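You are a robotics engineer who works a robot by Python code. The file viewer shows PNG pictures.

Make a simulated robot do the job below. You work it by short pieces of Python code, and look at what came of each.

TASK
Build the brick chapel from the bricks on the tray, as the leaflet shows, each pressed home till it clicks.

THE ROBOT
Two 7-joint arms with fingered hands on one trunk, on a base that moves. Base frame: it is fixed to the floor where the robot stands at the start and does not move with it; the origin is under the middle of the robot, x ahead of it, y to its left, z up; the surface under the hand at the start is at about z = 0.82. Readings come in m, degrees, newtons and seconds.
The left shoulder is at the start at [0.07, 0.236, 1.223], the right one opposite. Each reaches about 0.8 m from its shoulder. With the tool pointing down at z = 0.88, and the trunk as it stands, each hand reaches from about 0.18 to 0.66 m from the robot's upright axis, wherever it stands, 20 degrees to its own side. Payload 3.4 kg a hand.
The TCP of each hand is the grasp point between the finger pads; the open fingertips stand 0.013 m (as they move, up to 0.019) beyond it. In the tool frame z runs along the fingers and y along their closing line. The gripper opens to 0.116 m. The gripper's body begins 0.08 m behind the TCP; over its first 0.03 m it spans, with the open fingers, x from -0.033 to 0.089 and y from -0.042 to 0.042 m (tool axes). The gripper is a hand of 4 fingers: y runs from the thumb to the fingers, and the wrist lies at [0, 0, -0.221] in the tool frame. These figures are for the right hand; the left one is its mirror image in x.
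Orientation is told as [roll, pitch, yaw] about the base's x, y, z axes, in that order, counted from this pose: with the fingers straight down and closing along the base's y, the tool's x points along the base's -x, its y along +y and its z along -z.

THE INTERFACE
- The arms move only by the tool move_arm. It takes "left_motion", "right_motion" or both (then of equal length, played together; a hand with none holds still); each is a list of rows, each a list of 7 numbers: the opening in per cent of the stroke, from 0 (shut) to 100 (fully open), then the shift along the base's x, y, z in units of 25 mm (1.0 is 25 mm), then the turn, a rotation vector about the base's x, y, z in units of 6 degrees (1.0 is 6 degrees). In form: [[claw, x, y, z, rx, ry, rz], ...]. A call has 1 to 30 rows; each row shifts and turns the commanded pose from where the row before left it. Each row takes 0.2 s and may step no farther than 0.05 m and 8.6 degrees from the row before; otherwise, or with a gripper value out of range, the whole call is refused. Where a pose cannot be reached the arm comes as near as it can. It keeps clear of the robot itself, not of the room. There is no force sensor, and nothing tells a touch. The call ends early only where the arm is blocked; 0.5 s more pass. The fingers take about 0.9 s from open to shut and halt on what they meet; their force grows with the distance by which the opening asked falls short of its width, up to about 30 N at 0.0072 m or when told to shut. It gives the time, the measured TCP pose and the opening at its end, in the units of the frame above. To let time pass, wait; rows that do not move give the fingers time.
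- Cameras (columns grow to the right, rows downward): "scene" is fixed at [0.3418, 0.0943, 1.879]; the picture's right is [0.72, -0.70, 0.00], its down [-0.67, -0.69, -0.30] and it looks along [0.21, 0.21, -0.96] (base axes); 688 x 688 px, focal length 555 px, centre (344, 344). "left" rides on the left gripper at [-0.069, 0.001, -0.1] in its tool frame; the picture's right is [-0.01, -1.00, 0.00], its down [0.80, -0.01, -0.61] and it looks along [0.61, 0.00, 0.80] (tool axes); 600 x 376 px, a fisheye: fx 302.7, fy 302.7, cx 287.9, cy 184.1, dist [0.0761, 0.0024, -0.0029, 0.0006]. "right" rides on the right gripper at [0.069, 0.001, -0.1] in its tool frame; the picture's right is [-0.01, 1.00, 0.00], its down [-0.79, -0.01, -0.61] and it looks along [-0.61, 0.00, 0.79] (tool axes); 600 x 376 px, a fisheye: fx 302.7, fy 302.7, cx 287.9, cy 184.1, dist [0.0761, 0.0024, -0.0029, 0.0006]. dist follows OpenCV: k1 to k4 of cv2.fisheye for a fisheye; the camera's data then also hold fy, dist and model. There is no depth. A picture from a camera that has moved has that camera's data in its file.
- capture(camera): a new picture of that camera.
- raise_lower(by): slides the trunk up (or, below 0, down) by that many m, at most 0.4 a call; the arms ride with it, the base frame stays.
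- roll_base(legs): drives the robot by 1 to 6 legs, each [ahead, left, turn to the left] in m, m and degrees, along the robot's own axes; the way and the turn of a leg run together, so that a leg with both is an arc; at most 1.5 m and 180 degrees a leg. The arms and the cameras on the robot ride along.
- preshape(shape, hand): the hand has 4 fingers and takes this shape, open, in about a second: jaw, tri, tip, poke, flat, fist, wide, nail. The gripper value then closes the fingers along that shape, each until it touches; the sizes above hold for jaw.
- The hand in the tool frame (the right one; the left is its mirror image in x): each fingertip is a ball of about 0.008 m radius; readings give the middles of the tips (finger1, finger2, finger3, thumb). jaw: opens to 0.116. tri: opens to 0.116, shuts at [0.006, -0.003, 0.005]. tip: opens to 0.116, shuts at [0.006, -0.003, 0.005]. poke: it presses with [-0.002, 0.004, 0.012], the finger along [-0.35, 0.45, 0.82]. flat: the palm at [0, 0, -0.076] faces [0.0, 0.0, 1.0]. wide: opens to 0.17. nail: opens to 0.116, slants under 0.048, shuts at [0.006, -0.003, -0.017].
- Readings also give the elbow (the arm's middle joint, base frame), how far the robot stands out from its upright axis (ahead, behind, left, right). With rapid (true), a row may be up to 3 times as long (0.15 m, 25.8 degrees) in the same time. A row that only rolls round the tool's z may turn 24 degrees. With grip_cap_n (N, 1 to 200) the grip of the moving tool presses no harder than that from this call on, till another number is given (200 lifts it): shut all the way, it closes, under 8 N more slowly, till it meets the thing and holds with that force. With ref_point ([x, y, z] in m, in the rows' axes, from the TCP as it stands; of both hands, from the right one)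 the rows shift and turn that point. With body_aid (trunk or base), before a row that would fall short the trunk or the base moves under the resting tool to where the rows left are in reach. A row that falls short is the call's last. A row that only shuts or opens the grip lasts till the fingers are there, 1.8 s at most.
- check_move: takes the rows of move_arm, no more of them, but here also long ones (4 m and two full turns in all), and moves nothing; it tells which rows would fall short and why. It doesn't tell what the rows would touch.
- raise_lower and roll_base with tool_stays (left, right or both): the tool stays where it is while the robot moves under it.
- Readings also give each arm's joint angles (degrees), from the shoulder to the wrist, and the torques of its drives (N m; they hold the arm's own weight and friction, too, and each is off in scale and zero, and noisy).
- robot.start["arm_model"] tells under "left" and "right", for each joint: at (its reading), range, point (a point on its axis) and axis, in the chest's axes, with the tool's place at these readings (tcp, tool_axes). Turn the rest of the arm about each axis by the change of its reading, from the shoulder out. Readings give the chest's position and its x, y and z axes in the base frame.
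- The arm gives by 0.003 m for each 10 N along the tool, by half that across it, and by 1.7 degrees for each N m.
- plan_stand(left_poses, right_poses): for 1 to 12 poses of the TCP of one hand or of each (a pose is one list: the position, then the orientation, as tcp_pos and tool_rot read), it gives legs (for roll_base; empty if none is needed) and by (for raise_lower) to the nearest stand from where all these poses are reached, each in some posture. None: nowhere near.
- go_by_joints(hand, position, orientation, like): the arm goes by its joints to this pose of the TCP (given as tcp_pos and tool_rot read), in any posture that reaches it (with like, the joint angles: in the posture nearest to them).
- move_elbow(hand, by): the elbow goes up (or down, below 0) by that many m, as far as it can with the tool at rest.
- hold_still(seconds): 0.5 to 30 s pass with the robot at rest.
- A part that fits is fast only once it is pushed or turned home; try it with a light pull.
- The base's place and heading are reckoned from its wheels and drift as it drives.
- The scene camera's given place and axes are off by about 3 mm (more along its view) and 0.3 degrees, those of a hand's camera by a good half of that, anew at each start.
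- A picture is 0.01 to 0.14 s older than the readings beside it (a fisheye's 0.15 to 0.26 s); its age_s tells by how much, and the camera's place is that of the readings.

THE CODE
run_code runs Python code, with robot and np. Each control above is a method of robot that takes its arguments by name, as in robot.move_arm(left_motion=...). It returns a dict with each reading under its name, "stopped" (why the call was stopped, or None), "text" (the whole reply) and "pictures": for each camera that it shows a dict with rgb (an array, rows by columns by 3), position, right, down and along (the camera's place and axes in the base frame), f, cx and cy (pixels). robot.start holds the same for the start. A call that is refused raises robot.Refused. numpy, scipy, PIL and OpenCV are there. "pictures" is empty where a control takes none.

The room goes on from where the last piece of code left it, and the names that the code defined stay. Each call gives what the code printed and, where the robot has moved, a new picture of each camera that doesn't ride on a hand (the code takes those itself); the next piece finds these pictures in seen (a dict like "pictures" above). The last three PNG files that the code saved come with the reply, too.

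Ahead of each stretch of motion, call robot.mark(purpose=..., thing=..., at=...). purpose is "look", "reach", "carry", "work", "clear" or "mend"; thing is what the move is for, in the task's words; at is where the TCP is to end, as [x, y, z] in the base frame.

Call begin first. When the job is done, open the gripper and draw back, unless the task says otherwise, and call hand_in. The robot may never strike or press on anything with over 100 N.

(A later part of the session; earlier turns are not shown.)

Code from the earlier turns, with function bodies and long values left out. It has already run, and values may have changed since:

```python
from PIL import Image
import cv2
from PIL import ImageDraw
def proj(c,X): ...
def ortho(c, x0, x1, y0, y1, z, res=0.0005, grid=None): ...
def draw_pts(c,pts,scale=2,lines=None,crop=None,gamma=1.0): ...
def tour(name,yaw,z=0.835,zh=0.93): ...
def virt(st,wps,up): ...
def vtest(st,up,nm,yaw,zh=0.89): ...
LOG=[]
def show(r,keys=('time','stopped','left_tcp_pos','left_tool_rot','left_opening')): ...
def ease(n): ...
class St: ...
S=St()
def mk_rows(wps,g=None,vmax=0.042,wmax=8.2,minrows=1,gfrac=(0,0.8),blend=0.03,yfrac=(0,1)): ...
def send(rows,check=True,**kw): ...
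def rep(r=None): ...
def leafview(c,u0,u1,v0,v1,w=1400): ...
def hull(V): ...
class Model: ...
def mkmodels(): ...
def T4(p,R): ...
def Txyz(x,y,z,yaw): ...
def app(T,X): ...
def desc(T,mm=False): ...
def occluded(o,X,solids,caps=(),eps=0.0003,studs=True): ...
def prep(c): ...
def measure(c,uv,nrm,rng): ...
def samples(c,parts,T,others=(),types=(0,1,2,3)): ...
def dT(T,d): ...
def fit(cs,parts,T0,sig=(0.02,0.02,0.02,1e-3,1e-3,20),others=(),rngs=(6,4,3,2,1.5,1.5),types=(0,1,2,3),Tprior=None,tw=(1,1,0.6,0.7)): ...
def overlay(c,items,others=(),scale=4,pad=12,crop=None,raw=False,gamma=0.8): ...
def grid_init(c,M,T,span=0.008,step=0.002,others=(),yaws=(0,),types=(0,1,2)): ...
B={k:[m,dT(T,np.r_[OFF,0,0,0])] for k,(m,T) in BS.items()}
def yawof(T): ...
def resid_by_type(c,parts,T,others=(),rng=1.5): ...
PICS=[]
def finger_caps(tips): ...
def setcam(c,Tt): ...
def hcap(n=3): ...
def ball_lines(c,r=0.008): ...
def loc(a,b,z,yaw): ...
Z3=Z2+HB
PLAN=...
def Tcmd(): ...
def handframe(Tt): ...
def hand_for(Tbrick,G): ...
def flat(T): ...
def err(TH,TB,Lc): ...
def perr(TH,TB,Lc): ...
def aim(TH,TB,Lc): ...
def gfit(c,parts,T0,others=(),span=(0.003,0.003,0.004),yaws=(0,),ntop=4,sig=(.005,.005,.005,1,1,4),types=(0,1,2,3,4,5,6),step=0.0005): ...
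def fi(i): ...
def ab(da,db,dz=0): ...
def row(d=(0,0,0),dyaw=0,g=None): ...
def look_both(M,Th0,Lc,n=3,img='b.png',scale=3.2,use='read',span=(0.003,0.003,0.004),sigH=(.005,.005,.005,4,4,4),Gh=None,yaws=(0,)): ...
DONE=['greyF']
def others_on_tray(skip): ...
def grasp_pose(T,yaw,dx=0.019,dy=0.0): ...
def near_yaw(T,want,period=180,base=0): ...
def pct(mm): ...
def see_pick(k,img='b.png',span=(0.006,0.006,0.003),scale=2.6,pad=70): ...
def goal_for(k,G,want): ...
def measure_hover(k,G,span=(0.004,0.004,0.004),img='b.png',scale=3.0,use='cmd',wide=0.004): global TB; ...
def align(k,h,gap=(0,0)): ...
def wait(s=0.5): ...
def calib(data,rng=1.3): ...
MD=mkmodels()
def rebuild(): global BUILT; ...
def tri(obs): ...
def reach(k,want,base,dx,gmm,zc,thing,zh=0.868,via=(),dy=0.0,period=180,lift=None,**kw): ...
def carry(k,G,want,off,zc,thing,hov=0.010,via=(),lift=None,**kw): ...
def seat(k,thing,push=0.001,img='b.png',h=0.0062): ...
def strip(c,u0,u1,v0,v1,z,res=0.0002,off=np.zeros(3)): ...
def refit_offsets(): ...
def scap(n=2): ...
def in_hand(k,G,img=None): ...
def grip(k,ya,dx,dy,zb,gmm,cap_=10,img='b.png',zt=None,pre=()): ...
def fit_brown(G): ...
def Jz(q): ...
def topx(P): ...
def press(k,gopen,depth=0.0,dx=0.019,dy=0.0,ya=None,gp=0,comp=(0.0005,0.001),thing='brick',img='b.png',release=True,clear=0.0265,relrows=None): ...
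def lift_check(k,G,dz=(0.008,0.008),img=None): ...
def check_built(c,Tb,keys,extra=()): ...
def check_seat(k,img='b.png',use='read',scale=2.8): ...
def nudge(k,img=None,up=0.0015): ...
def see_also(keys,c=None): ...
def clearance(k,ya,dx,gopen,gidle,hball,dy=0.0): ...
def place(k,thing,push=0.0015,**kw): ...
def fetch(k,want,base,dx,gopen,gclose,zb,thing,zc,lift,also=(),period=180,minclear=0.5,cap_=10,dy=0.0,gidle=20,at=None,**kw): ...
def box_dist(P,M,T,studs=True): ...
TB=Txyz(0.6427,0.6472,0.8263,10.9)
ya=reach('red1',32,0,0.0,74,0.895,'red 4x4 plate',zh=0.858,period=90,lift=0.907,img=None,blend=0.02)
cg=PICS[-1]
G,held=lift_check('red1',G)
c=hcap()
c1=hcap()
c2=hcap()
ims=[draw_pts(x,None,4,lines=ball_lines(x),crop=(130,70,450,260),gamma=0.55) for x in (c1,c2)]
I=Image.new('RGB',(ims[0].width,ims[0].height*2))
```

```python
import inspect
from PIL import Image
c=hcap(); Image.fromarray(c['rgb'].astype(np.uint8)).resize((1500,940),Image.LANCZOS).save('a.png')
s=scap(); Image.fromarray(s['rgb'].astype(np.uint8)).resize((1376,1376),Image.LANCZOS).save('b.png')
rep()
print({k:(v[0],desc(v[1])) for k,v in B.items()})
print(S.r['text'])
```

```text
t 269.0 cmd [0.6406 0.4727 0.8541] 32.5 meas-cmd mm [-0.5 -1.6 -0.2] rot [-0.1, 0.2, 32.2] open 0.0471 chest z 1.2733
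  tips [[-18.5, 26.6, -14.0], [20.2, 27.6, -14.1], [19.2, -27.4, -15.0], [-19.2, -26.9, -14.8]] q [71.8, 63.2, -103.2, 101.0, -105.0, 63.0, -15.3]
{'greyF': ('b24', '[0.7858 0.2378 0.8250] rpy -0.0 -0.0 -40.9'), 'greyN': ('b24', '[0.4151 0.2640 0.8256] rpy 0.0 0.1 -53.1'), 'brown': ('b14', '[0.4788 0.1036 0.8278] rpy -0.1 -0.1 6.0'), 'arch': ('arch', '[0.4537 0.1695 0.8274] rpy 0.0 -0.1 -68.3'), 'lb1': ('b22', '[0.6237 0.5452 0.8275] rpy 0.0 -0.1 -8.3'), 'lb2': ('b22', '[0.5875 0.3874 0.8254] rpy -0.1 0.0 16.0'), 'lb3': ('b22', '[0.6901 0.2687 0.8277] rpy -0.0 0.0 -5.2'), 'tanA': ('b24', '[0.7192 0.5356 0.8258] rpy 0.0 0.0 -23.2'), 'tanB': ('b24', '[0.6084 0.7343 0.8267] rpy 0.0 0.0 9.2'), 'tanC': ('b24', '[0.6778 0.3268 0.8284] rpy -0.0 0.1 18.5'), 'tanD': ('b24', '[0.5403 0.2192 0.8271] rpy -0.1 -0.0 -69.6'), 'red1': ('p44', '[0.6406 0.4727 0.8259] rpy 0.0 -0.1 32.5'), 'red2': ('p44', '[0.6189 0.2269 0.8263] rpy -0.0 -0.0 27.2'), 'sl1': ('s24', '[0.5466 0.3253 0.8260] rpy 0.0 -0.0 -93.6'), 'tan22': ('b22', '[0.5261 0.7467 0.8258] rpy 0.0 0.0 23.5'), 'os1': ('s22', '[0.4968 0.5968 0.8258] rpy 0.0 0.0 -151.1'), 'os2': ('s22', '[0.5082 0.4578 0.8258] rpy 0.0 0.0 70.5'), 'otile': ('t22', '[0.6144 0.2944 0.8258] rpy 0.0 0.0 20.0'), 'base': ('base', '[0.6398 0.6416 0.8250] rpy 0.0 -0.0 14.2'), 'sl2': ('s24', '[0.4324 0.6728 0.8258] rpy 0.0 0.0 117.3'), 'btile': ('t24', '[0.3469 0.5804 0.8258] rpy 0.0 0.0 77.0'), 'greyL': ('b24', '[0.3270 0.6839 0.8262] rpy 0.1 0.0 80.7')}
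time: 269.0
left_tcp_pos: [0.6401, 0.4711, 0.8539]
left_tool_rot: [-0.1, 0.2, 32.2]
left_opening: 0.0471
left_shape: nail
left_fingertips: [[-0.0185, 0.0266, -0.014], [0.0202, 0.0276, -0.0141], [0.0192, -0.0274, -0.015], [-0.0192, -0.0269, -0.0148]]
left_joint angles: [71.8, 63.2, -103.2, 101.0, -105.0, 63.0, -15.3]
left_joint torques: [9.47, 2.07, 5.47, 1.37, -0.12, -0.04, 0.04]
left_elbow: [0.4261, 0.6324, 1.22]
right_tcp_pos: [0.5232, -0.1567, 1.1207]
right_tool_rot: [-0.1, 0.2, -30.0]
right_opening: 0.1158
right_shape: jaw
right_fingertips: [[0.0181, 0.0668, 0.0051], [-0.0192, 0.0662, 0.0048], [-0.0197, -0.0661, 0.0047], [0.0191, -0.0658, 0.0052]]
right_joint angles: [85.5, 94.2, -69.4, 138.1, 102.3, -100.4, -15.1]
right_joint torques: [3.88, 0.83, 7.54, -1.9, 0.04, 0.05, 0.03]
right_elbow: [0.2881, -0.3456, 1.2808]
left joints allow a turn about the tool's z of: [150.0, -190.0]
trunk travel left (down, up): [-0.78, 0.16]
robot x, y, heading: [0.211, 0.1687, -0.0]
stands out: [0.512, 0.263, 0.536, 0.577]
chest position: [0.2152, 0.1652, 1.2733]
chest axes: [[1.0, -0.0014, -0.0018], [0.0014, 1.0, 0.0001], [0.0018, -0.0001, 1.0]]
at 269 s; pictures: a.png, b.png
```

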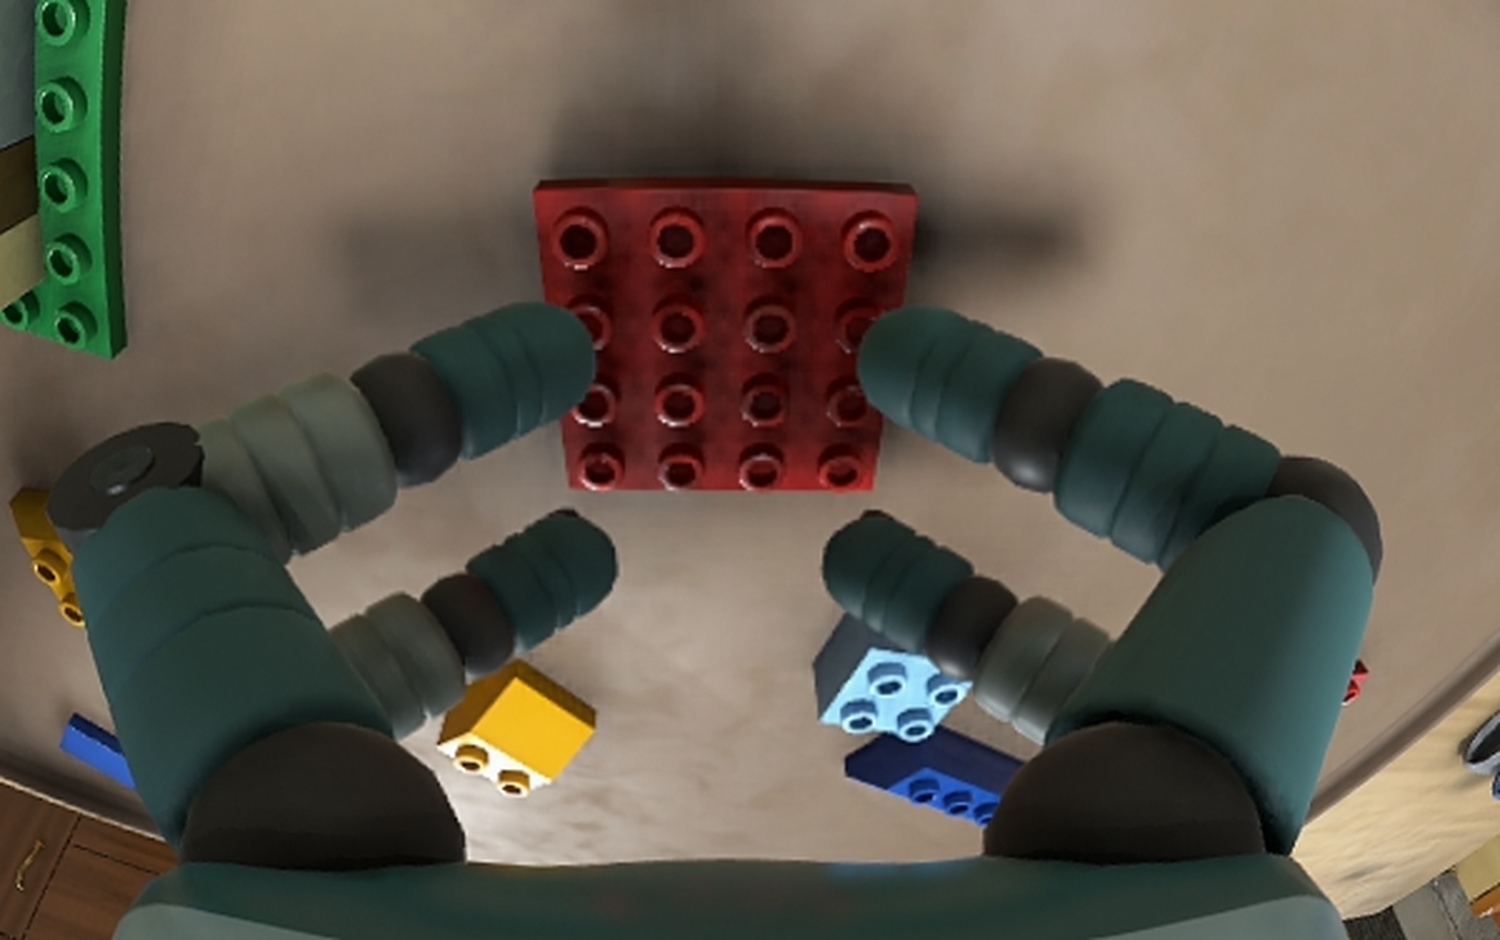

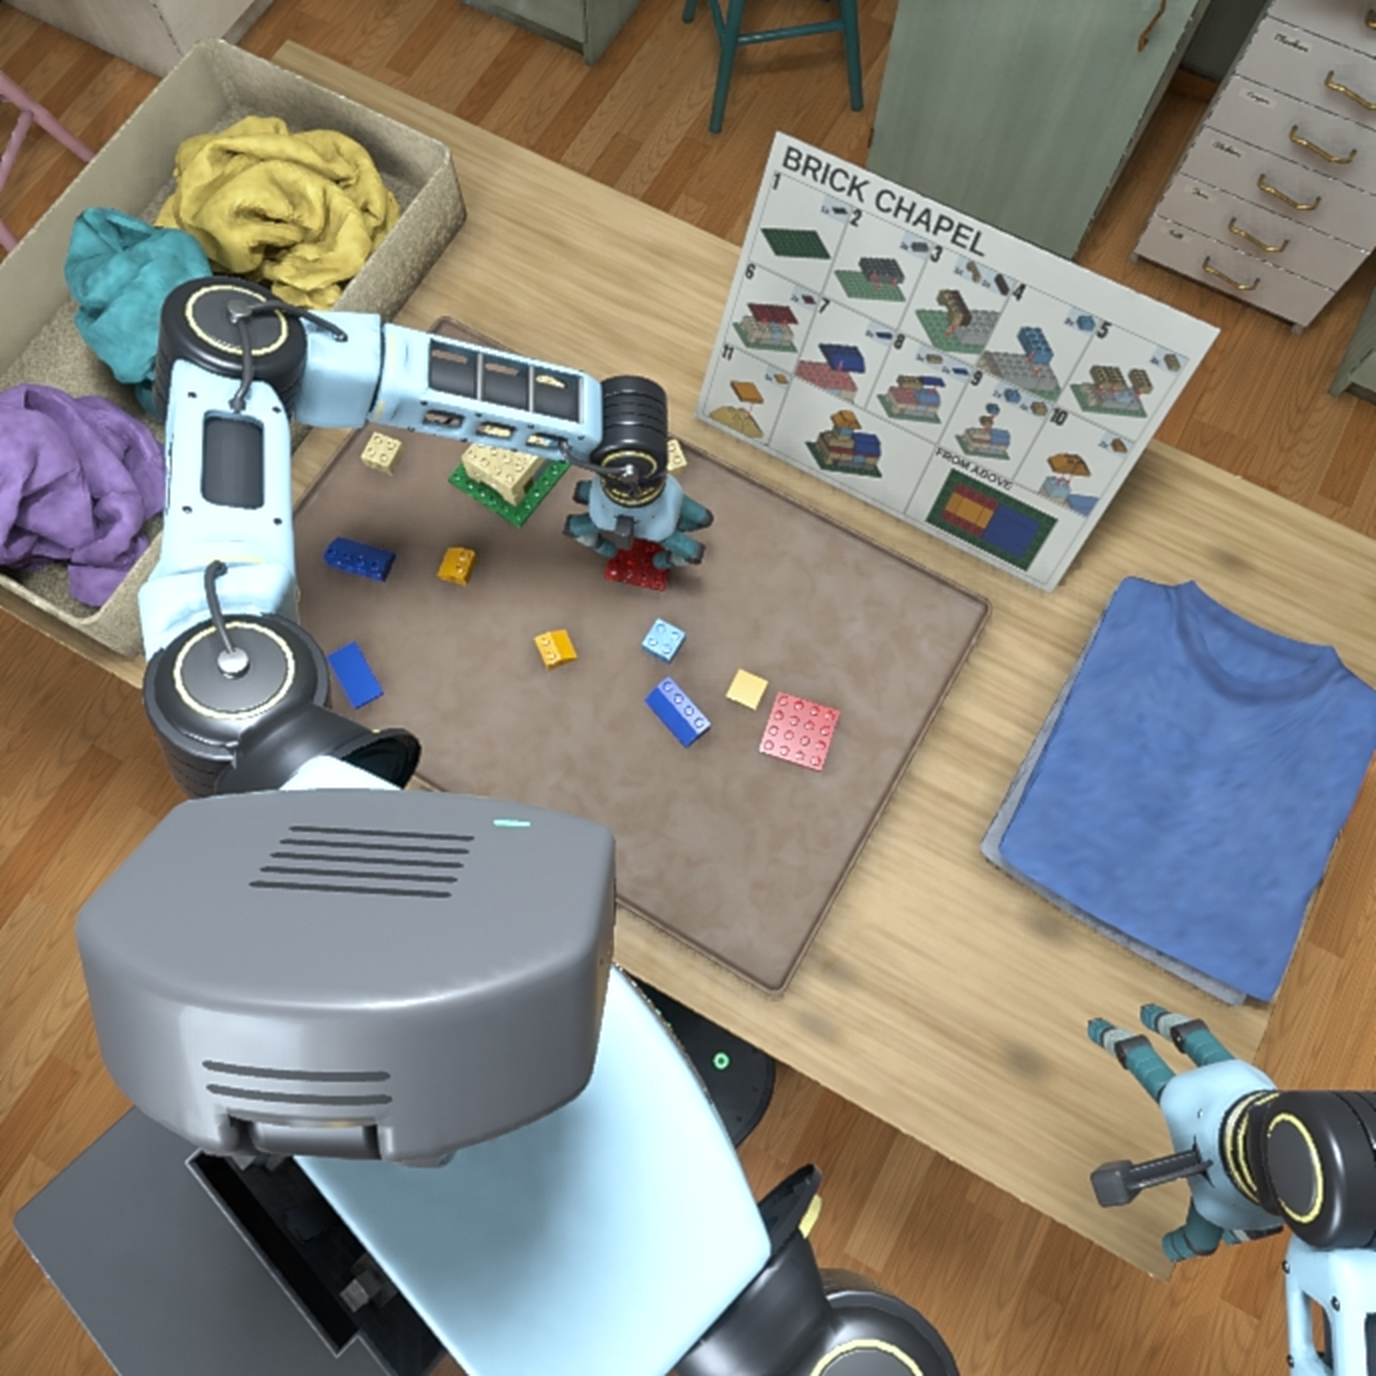

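```python
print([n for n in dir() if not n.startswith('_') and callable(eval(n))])
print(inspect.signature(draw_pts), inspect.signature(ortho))
for i in range(-6,0):
    c=PICS[i]; print(i,(np.array(c['tips'])*1000).round(1).tolist(), c['cmd'][:3,3].round(4))
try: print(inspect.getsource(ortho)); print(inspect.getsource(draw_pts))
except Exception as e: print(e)
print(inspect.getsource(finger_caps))
```

```text
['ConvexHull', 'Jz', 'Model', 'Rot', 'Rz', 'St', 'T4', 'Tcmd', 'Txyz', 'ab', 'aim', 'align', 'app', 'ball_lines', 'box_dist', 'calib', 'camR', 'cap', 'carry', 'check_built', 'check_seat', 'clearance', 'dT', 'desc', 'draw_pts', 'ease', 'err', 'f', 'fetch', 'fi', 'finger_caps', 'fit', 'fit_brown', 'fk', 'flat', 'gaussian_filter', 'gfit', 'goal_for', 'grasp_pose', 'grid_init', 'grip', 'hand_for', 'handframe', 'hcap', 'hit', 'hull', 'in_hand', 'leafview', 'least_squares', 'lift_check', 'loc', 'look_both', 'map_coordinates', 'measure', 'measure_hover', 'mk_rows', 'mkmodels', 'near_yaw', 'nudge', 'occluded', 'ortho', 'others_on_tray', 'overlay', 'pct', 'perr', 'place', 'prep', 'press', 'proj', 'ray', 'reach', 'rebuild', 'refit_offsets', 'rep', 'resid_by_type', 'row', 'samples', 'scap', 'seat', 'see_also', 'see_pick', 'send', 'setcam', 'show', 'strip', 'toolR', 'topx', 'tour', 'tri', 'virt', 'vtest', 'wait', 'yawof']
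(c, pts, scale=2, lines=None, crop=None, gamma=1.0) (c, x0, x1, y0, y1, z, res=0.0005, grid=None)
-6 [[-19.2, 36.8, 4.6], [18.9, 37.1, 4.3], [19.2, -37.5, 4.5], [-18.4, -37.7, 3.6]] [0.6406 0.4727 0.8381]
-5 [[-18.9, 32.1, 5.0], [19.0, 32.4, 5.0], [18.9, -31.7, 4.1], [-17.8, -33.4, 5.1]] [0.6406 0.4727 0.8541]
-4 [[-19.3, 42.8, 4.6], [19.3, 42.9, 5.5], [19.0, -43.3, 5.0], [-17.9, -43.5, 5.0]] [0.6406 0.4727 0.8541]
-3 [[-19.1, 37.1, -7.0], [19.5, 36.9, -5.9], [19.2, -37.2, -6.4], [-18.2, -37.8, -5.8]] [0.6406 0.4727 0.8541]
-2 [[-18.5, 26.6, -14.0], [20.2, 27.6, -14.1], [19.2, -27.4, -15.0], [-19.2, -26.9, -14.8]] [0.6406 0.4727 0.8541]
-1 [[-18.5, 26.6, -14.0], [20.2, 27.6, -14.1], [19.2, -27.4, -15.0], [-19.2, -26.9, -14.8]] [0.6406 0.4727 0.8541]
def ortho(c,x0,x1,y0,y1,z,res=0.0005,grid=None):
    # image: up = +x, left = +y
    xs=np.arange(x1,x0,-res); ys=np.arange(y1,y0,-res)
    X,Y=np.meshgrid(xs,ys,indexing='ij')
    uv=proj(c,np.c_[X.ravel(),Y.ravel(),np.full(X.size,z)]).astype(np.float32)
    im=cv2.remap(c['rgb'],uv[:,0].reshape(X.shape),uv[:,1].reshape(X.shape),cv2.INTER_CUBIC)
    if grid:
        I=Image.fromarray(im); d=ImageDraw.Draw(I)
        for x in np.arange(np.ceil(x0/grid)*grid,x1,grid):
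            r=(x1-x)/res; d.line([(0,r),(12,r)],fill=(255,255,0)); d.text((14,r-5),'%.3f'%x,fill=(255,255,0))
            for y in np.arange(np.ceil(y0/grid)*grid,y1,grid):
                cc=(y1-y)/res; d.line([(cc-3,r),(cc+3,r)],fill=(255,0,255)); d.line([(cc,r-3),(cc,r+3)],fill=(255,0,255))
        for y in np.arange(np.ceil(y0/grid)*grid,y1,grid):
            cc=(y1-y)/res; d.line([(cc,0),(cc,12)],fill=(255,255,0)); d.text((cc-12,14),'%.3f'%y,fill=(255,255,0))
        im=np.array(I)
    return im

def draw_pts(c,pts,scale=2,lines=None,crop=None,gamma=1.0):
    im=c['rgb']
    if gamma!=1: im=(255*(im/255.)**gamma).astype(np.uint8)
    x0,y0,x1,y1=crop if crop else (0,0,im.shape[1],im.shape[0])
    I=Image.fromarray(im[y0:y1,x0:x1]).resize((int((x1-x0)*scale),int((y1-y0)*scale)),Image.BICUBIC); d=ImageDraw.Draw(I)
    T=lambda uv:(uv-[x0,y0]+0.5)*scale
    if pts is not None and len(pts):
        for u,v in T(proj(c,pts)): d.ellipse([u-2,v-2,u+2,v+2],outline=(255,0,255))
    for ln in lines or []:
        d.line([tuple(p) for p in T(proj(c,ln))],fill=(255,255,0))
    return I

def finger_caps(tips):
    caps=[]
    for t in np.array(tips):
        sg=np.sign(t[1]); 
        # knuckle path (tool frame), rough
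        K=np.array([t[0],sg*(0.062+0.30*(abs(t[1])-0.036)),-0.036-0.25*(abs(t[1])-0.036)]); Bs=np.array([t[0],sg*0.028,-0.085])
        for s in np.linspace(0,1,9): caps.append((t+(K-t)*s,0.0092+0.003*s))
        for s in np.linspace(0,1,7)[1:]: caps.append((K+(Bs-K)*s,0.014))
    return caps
at 269 s; pictures: none, as the robot has not moved
```

```python
def plane_view(c,x,y0=-0.07,y1=0.07,z0=-0.05,z1=0.022,res=0.0002):
    ys=np.arange(y0,y1,res); zs=np.arange(z0,z1,res); Y,Z=np.meshgrid(ys,zs)
    P=app(c['Tt'],np.c_[np.full(Y.size,x),Y.ravel(),Z.ravel()]); uv=proj(c,P).astype(np.float32)
    im=cv2.remap(c['rgb'].astype(np.uint8),uv[:,0].reshape(Y.shape),uv[:,1].reshape(Y.shape),cv2.INTER_CUBIC)
    im=(255*(im/255.)**0.6).astype(np.uint8); I=Image.fromarray(im); d=ImageDraw.Draw(I)
    for y in np.arange(-0.06,0.061,0.01):
        for z in np.arange(-0.04,0.021,0.01):
            u,v=(y-y0)/res,(z-z0)/res; d.line([(u-2,v),(u+2,v)],fill=(255,0,255)); d.line([(u,v-2),(u,v+2)],fill=(255,0,255))
        d.text(((y-y0)/res-8,2),'%d'%round(y*1000),fill=(255,255,0))
    for z in np.arange(-0.04,0.021,0.01): d.text((2,(z-z0)/res-5),'%d'%round(z*1000),fill=(255,255,0))
    for t in c['tips']:
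        if abs(t[0]-x)<0.01:
            u,v=(t[1]-y0)/res,(t[2]-z0)/res; d.ellipse([u-3,v-3,u+3,v+3],outline=(255,255,0))
    return np.array(I)
rows_=[np.hstack([plane_view(PICS[i],-0.019),plane_view(PICS[i],0.019)]) for i in (-4,-3,-1)]
Image.fromarray(np.vstack(rows_)).save('a.png')
c=PICS[-1]; draw_pts(c,None,scale=5,lines=ball_lines(c),crop=(170,100,410,290),gamma=0.6).save('b.png')
```

```text
at 269 s; pictures: a.png, b.png
```

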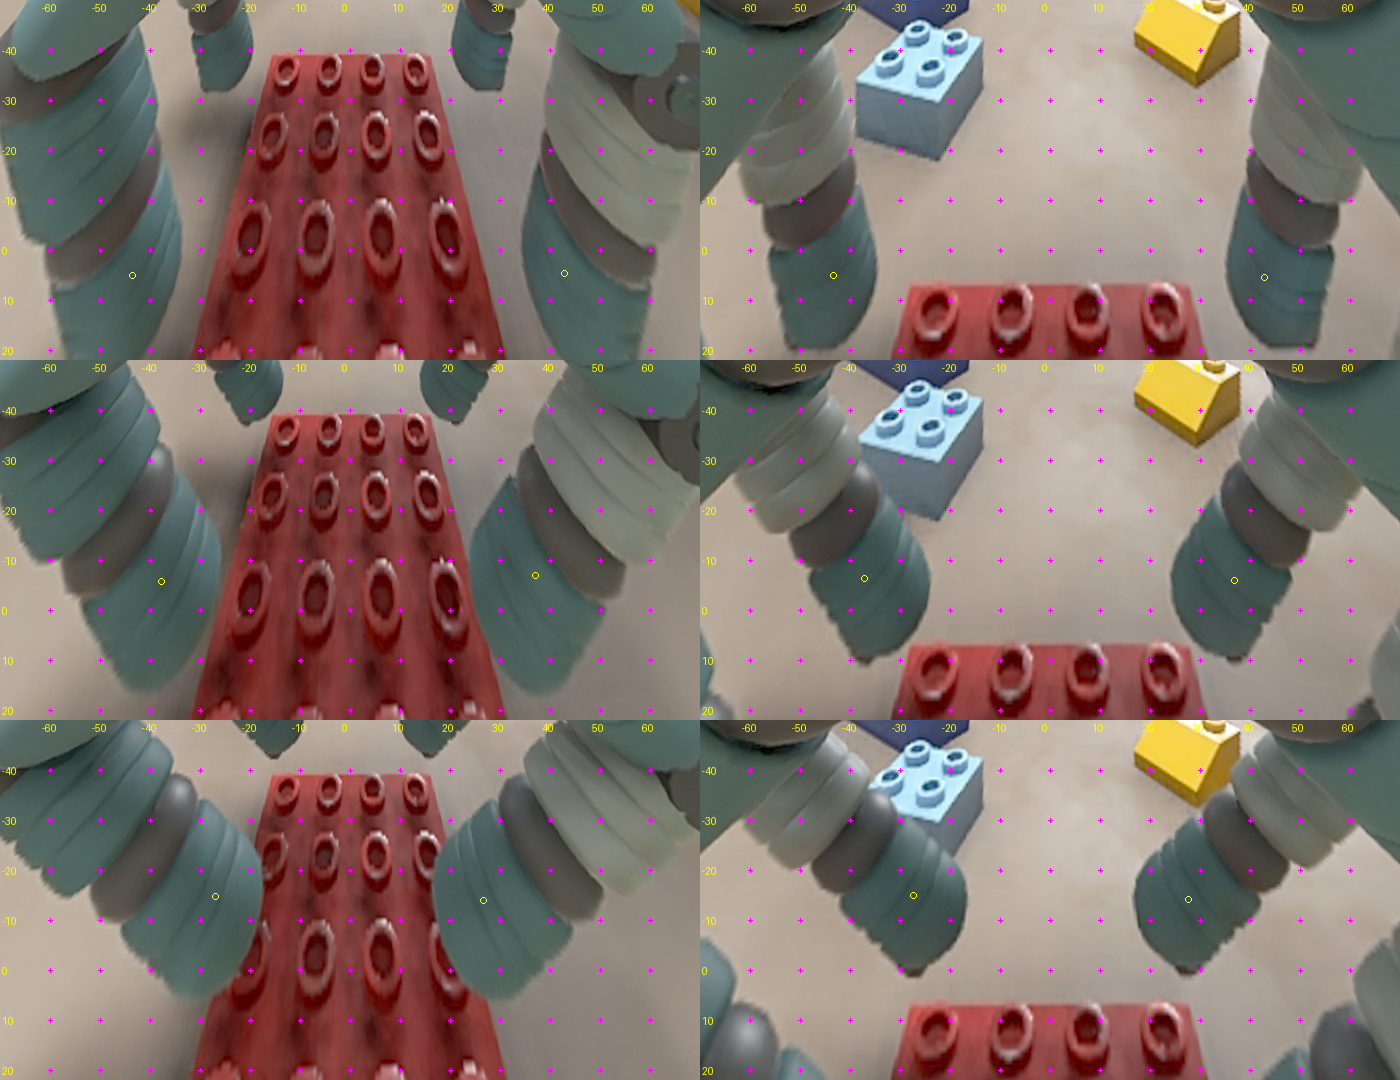

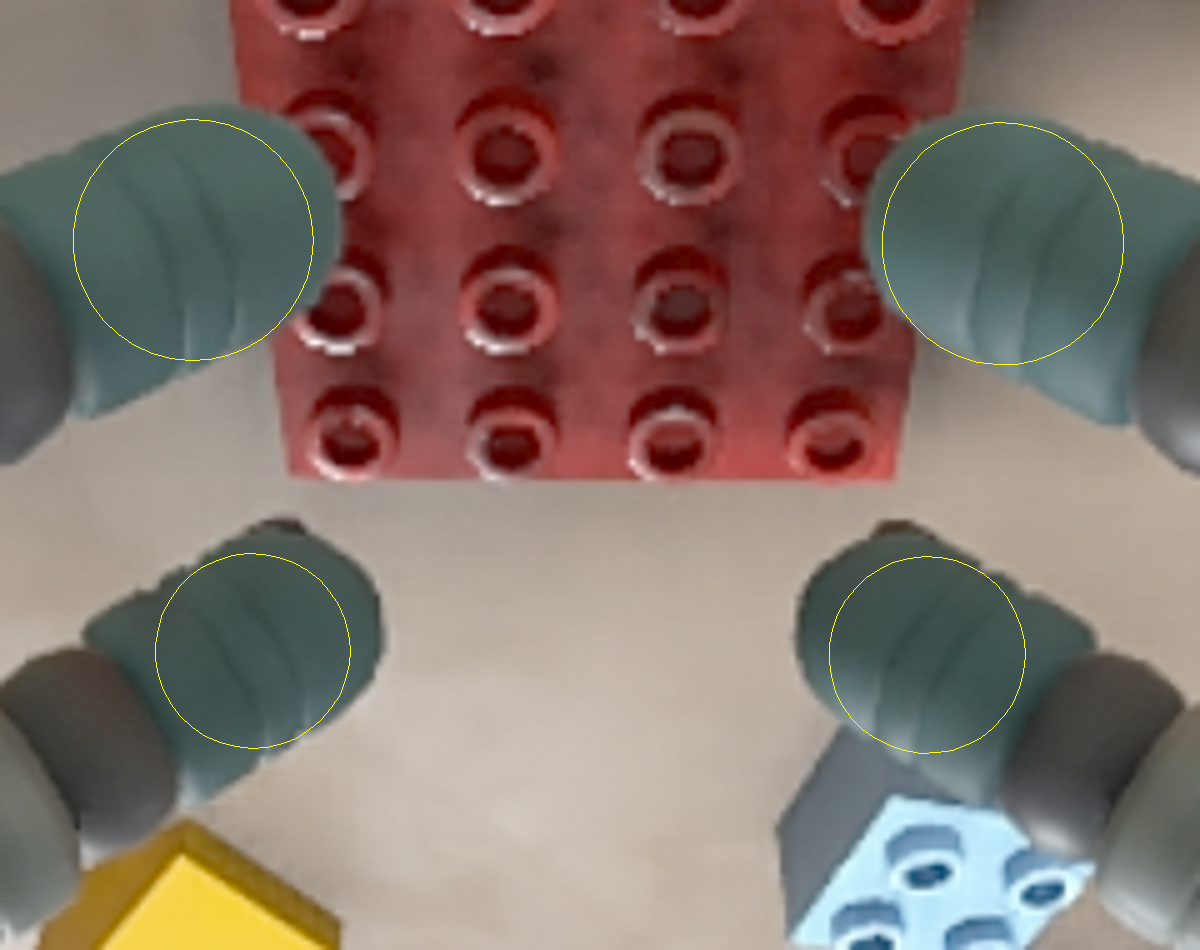

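```python
c,T=see_pick('red1',img=None)
ya=near_yaw(T,S.yaw,90); p=grasp_pose(T,ya,0,0); print(p,ya)
robot.mark(purpose='reach',thing='red plate',at=[round(p[0],4),round(p[1],4),0.834])
rows=[row(g=pct(67))]; S.g=pct(67)
rows+=mk_rows([(p[0],p[1],0.8335,ya)],minrows=4)+[row()]
send(rows,grip_cap_n=5); rep()
tp=np.array(S.r['left_fingertips']); print('ball centre height over tray',((S.r['left_tcp_pos'][2]-tp[:,2]-0.8259)*1000).round(1))
c=hcap(); Image.fromarray(np.hstack([plane_view(c,-0.019),plane_view(c,0.019)])).save('a.png')
draw_pts(c,None,scale=4,lines=ball_lines(c),crop=(140,60,440,290),gamma=0.6).save('b.png')
```

```text
red1 [0.6411 0.4726 0.8261] rpy 0.1 -0.2 32.3 n589 inl0.51 rms0.26 spread 0.0 shift [ 0.5 -0.1  0.2]
[0.64110322 0.47259624 0.82611707] 32.26171728002635
t 270.9 cmd [0.6411 0.4726 0.8335] 32.3 meas-cmd mm [-0.  -0.8 -0.3] rot [0.0, 0.2, 32.2] open 0.0668 chest z 1.2733
  tips [[-19.0, 41.7, 0.5], [19.2, 41.6, 0.1], [19.7, -41.4, 0.0], [-19.2, -40.8, 0.7]] q [69.6, 61.2, -103.7, 97.9, -105.8, 60.5, -15.5]
ball centre height over tray [6.8 7.2 7.3 6.6]
at 271 s; pictures: scene, a.png, b.png
```

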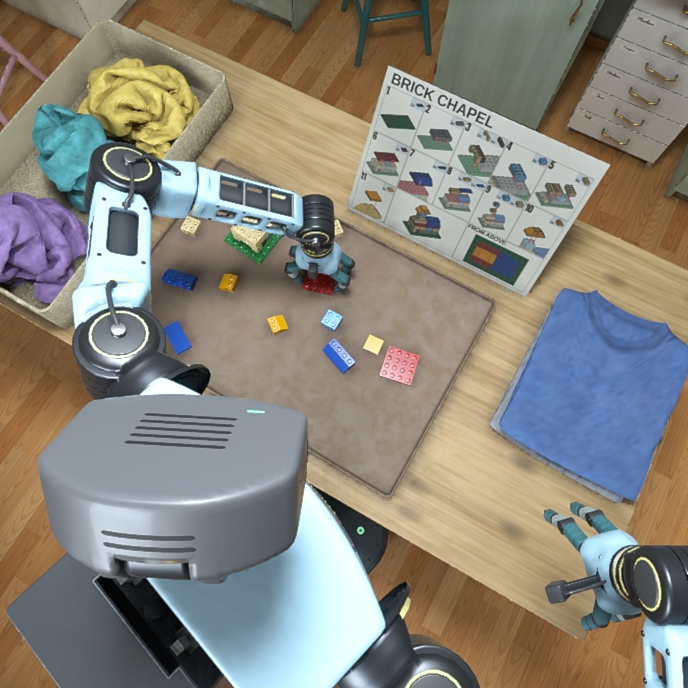

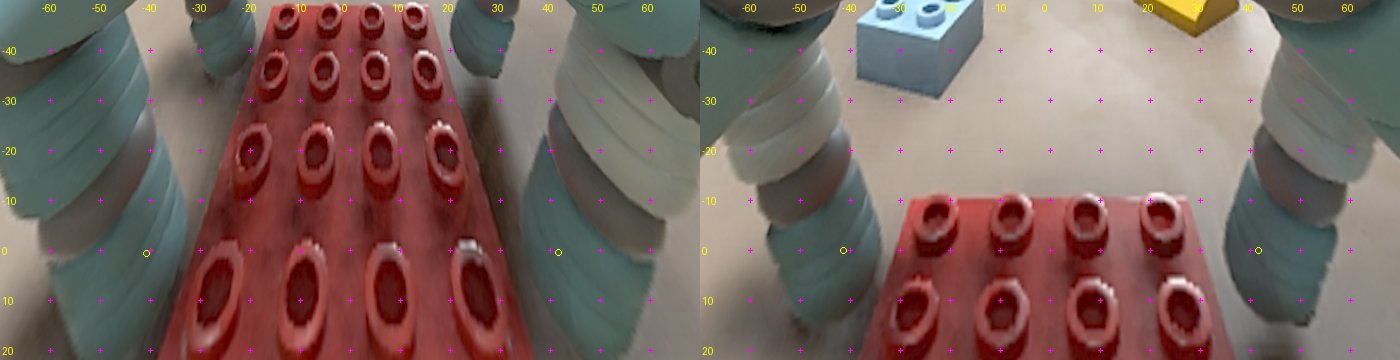

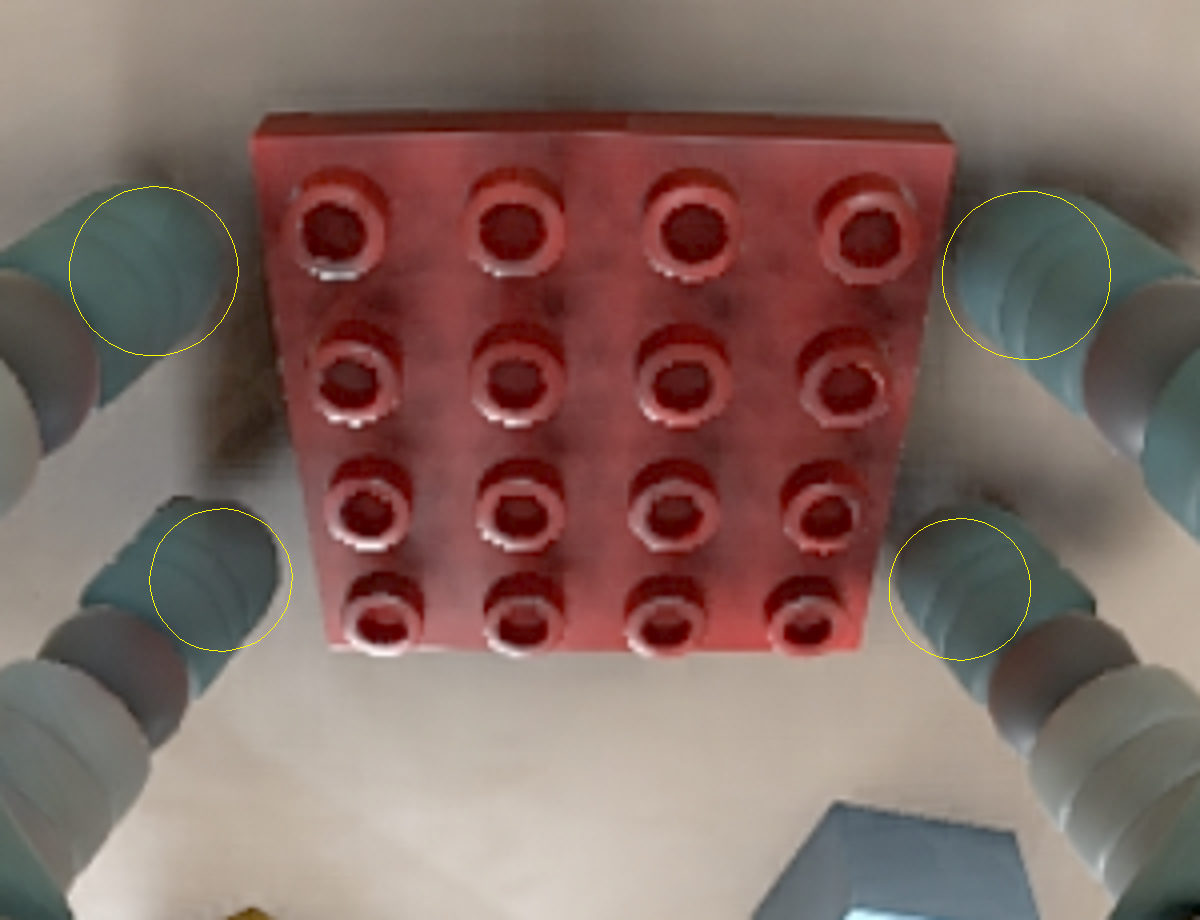

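```python
T1,info=gfit(c,MD['p44'],B['red1'][1],span=(0.003,0.003,0.003),yaws=(-1,0,1),sig=(.01,.01,.005,1,1,15),step=0.0006); print(desc(T1),fi(info))
for L in LOG[-9:]:
    p,y,g,r=L; print(p.round(4),round(g*1.16,1),r['time'],((np.array(r['left_tcp_pos'])-p)*1000).round(1),r['left_opening'],r['left_joint torques'],(np.array(r['left_fingertips'])[:,1:]*1000).round(1).tolist())
c6=PICS[-7]; print(c6['cmd'][:3,3]); 
T2,info=gfit(c6,MD['p44'],B['red1'][1],span=(0.003,0.003,0.003),yaws=(-1,0,1),sig=(.01,.01,.005,1,1,15),step=0.0006); print(desc(T2),fi(info))
draw_pts(c6,None,scale=4,lines=ball_lines(c6),crop=(140,60,440,290),gamma=0.6).save('b.png')
```

```text
[0.6409 0.4719 0.8244] rpy 0.4 -0.2 32.0 n646 inl0.55 rms0.25 spread 0.0
[0.577  0.6349 0.8975] 0.0 257.7 [-0.9 -1.9 -1.2] 0.0001 [5.85, 3.33, 5.8, 0.62, -0.09, -0.03, 0.07] [[8.0, 5.1], [7.8, 4.5], [-6.4, 5.1], [-5.0, 5.3]]
[0.5775 0.6359 0.874 ] 0.0 259.1 [-0.7  0.2 11.6] 0.0001 [-2.67, -1.5, -1.87, 3.01, 1.24, -0.46, -0.04] [[6.4, 2.4], [6.5, 4.3], [-3.2, 5.6], [-3.9, 4.2]]
[0.6399 0.4707 0.858 ] 74.0 261.2 [-0.5 -1.6 -1.4] 0.076 [9.22, 2.63, 5.6, 1.33, -0.21, -0.07, 0.09] [[45.4, 4.5], [44.9, 5.9], [-45.1, 5.2], [-44.5, 4.6]]
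[0.6406 0.4727 0.8381] 50.0 263.0 [-1.1 -1.3 -0.3] 0.0586 [8.84, 2.76, 4.74, 1.38, -0.14, 0.13, 0.09] [[36.8, 4.6], [37.1, 4.3], [-37.5, 4.5], [-37.7, 3.6]]
[0.6406 0.4727 0.8541] 50.0 264.0 [-0.5 -1.6 -0.1] 0.0497 [9.88, 1.78, 5.75, 1.1, -0.11, 0.05, 0.03] [[32.1, 5.0], [32.4, 5.0], [-31.7, 4.1], [-33.4, 5.1]]
[0.6406 0.4727 0.8541] 72.0 266.4 [-0.5 -1.6 -0.2] 0.0725 [9.61, 1.97, 5.63, 1.25, -0.14, 0.0, 0.07] [[42.8, 4.6], [42.9, 5.5], [-43.3, 5.0], [-43.5, 5.0]]
[0.6406 0.4727 0.8541] 60.0 267.8 [-0.5 -1.6 -0.2] 0.06 [9.52, 2.17, 5.78, 1.35, -0.14, -0.01, 0.09] [[37.1, -7.0], [36.9, -5.9], [-37.2, -6.4], [-37.8, -5.8]]
[0.6406 0.4727 0.8541] 46.0 269.0 [-0.5 -1.6 -0.2] 0.0471 [9.47, 2.07, 5.47, 1.37, -0.12, -0.04, 0.04] [[26.6, -14.0], [27.6, -14.1], [-27.4, -15.0], [-26.9, -14.8]]
[0.6411 0.4726 0.8335] 67.0 270.9 [-0.  -0.8 -0.3] 0.0668 [9.75, 1.72, 5.34, 1.48, -0.21, 0.03, 0.13] [[41.7, 0.5], [41.6, 0.1], [-41.4, 0.0], [-40.8, 0.7]]
[0.64063705 0.47270326 0.85412336]
[0.6412 0.4725 0.8261] rpy 0.2 -0.2 32.2 n600 inl0.50 rms0.26 spread 0.0
at 271 s; pictures: b.png
```

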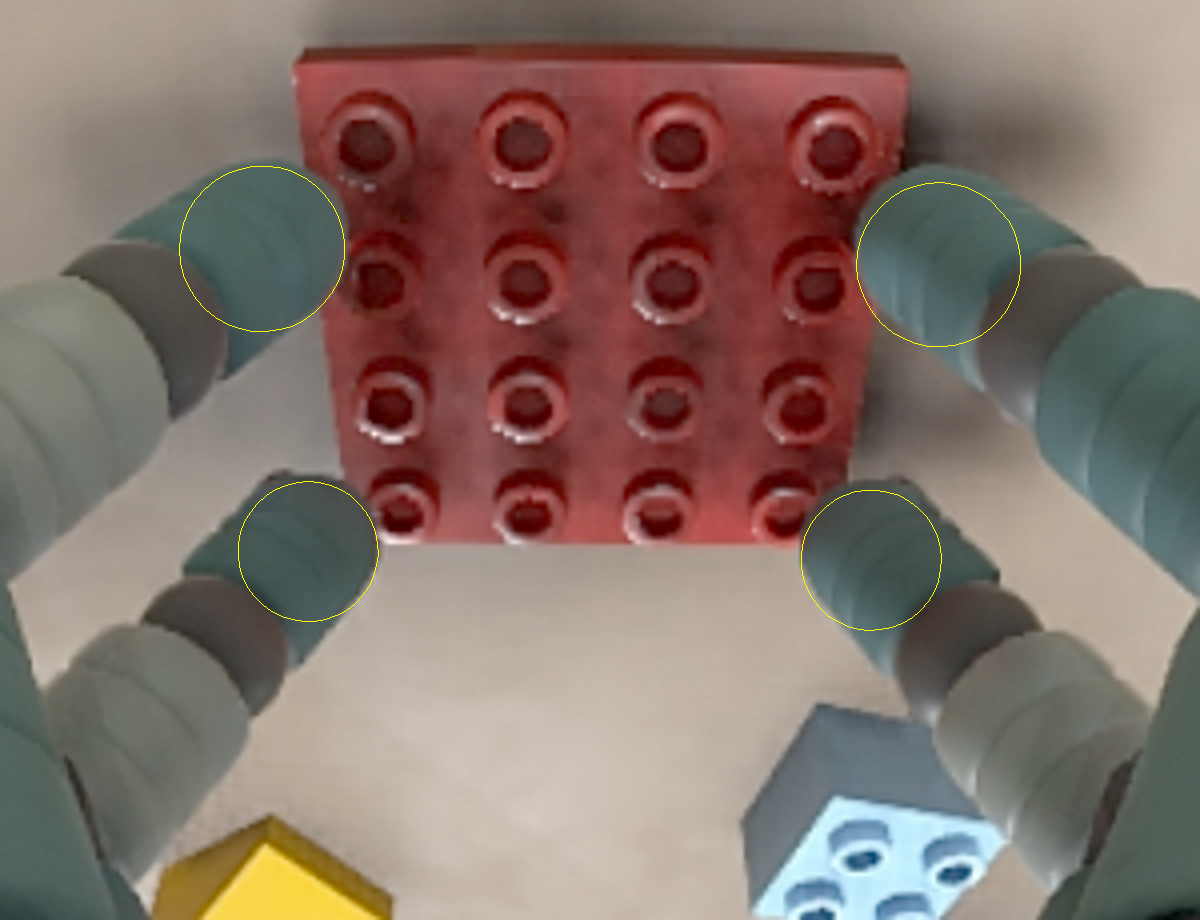

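```python
rows=[row((0,0,-0.003)),row((0,0,-0.003),g=pct(61)),row((0,0,-0.002),g=pct(61)),row(g=pct(61))]
send(rows,grip_cap_n=2); rep(); print(S.r['left_joint torques'])
c=hcap()
T1,info=gfit(c,MD['p44'],B['red1'][1],span=(0.003,0.003,0.005),yaws=(-1,0,1),sig=(.01,.01,.008,1,1,15),step=0.0006); print(desc(T1),fi(info))
tp=np.array(S.r['left_fingertips']); print('ball centre over plate bottom',((S.p[2]-tp[:,2]-T1[2,3])*1000).round(1))
Image.fromarray(np.hstack([plane_view(c,-0.019),plane_view(c,0.019)])).save('a.png')
draw_pts(c,None,scale=4,lines=ball_lines(c),crop=(140,60,440,290),gamma=0.6).save('b.png')
```

```text
t 271.8 cmd [0.6411 0.4726 0.8255] 32.3 meas-cmd mm [ 0.7 -1.5  6.3] rot [0.0, 0.0, 32.2] open 0.0643 chest z 1.2726
  tips [[-19.0, 39.2, -2.0], [19.0, 41.6, -1.3], [19.2, -38.6, -1.7], [-18.9, -38.8, -2.6]] q [69.2, 60.5, -103.7, 97.0, -105.8, 60.2, -15.8]
[3.04, 1.28, 1.09, 1.57, 0.16, -0.46, 0.09]
[0.6402 0.4727 0.8197] rpy 0.4 -0.2 31.9 n631 inl0.53 rms0.25 spread 0.0
ball centre over plate bottom [7.8 7.1 7.5 8.4]
at 272 s; pictures: scene, a.png, b.png
```

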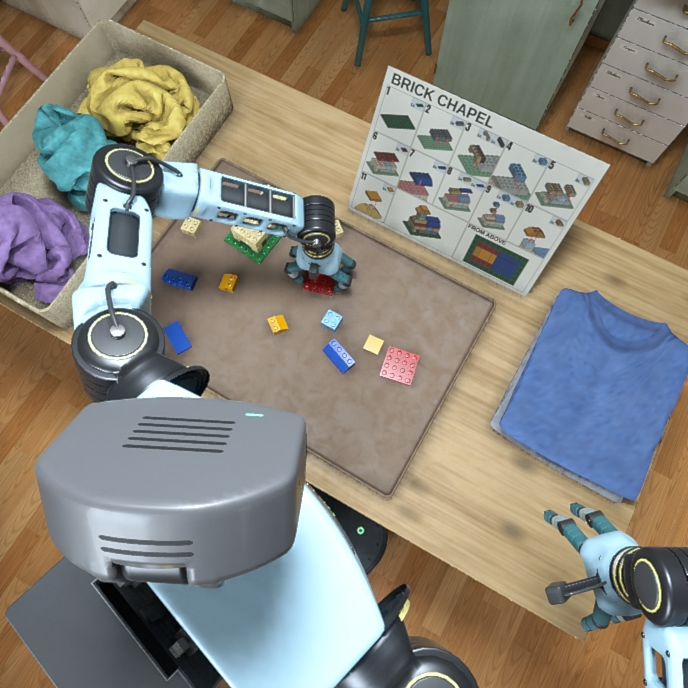

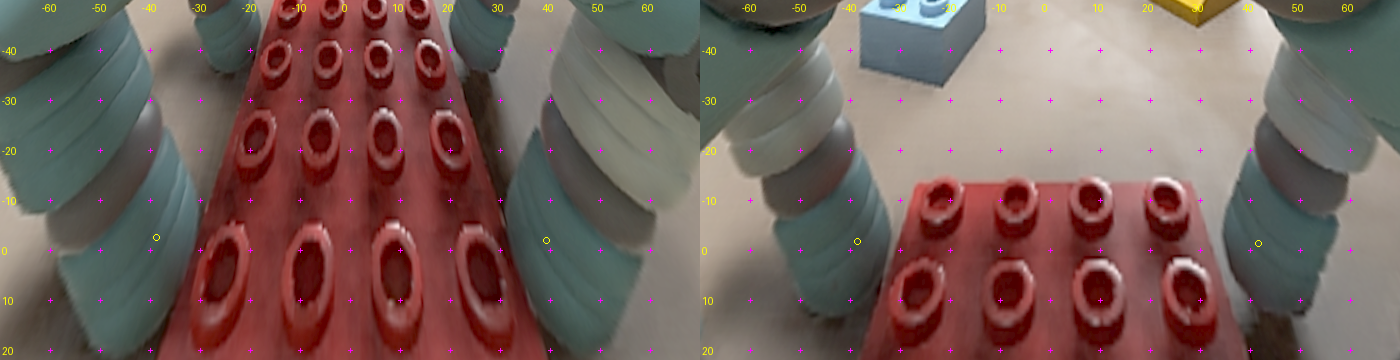

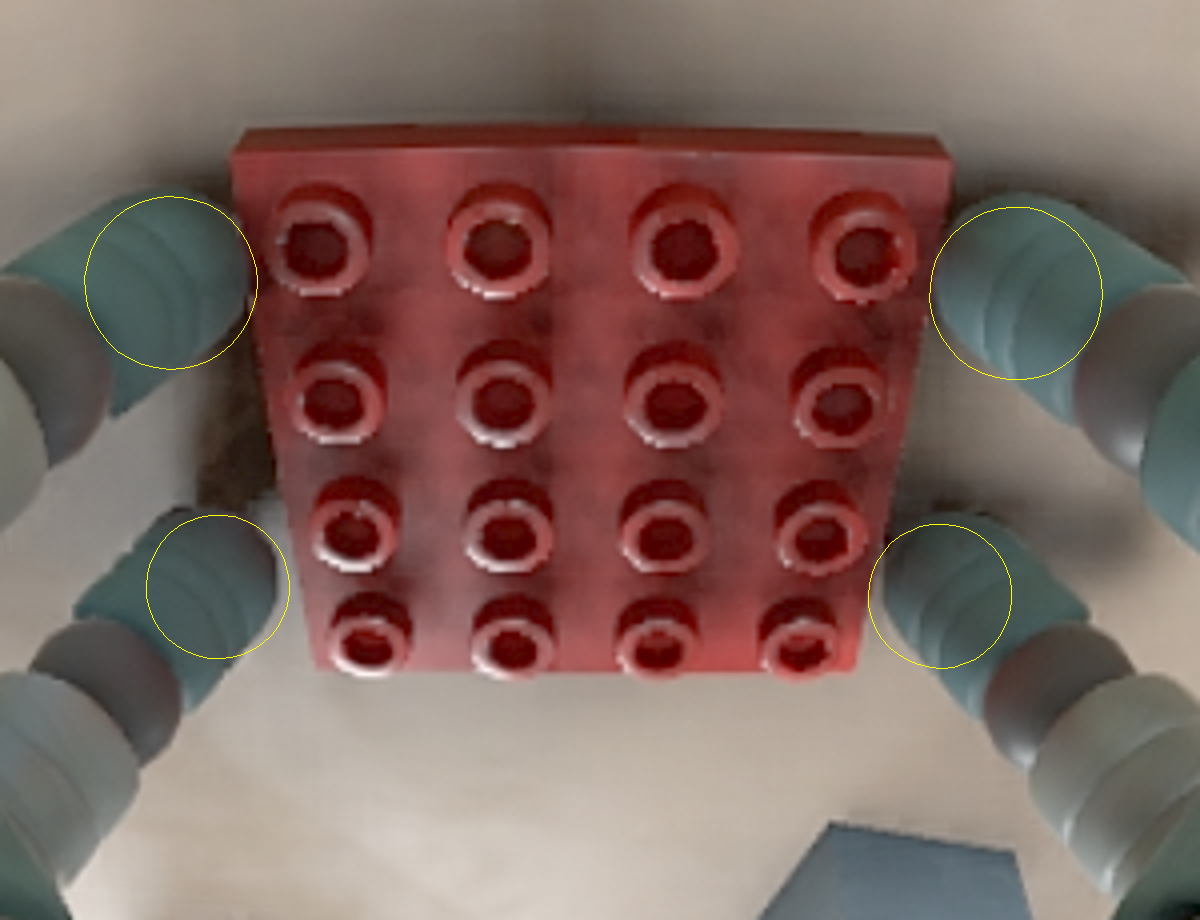

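```python
import time
G0=np.linalg.inv(handframe(c['Tt']))@T1
def redc(im):
    a=im[60:260,170:410].astype(float); w=np.clip((a[...,0]-1.7*a[...,1])/15,0,1)*(a[...,0]>25)
    Y,X=np.mgrid[:w.shape[0],:w.shape[1]]; return (w*X).sum()/w.sum(),(w*Y).sum()/w.sum(),w.sum()
print('start',np.round(redc(c['rgb']),2))
robot.mark(purpose='carry',thing='red plate',at=((TB@PLAN['red1'])[:3,3]+[0,0,0.008]).round(4).tolist())
send([row((0,0,0.004)),row(),row((0,0,0.006)),row((0,0,0.006)),row()],check=False)
SER=[]
for i in range(5):
    r=robot.capture(camera='left'); pc=r['pictures']['left']; SER.append((r.get('time'),pc,np.round(redc(pc['rgb']),2)))
    if abs(SER[-1][2][1]-SER[0][2][1])>1.0: break
    time.sleep(0.1)
creep=SER[-1][2][1]-SER[0][2][1]
rep()
if abs(creep)>0.5:
    robot.mark(purpose='mend',thing='red plate creeps: set it back',at=(S.p+[0,0,-0.012]).round(4).tolist())
    send([row((0,0,-0.006)),row((0,0,-0.006)),row()],check=False); rep()
for s_ in SER: print(s_[0],s_[1].get('age_s'),s_[2])
Image.fromarray(np.hstack([s_[1]['rgb'][60:290,150:430] for s_ in SER]).astype(np.uint8)).save('a.png')
```

```text
start [  118.23    94.88 21023.19]
t 273.3 cmd [0.6411 0.4726 0.8415] 32.3 meas-cmd mm [-0.  -0.1  0.7] rot [-0.1, 0.1, 32.3] open 0.0643 chest z 1.2719
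  tips [[-19.0, 37.3, -2.6], [18.3, 37.1, -2.4], [18.9, -36.8, -2.6], [-18.2, -37.9, -2.1]] q [70.0, 62.0, -103.1, 99.1, -105.6, 61.5, -15.5]
None 0.168 [  118.63    84.48 19249.68]
None 0.168 [  118.62    84.49 19245.36]
None 0.168 [  118.72    84.52 19218.19]
None 0.168 [  118.74    84.52 19196.55]
None 0.168 [  118.57    84.48 19272.03]
at 273 s; pictures: scene, a.png
```

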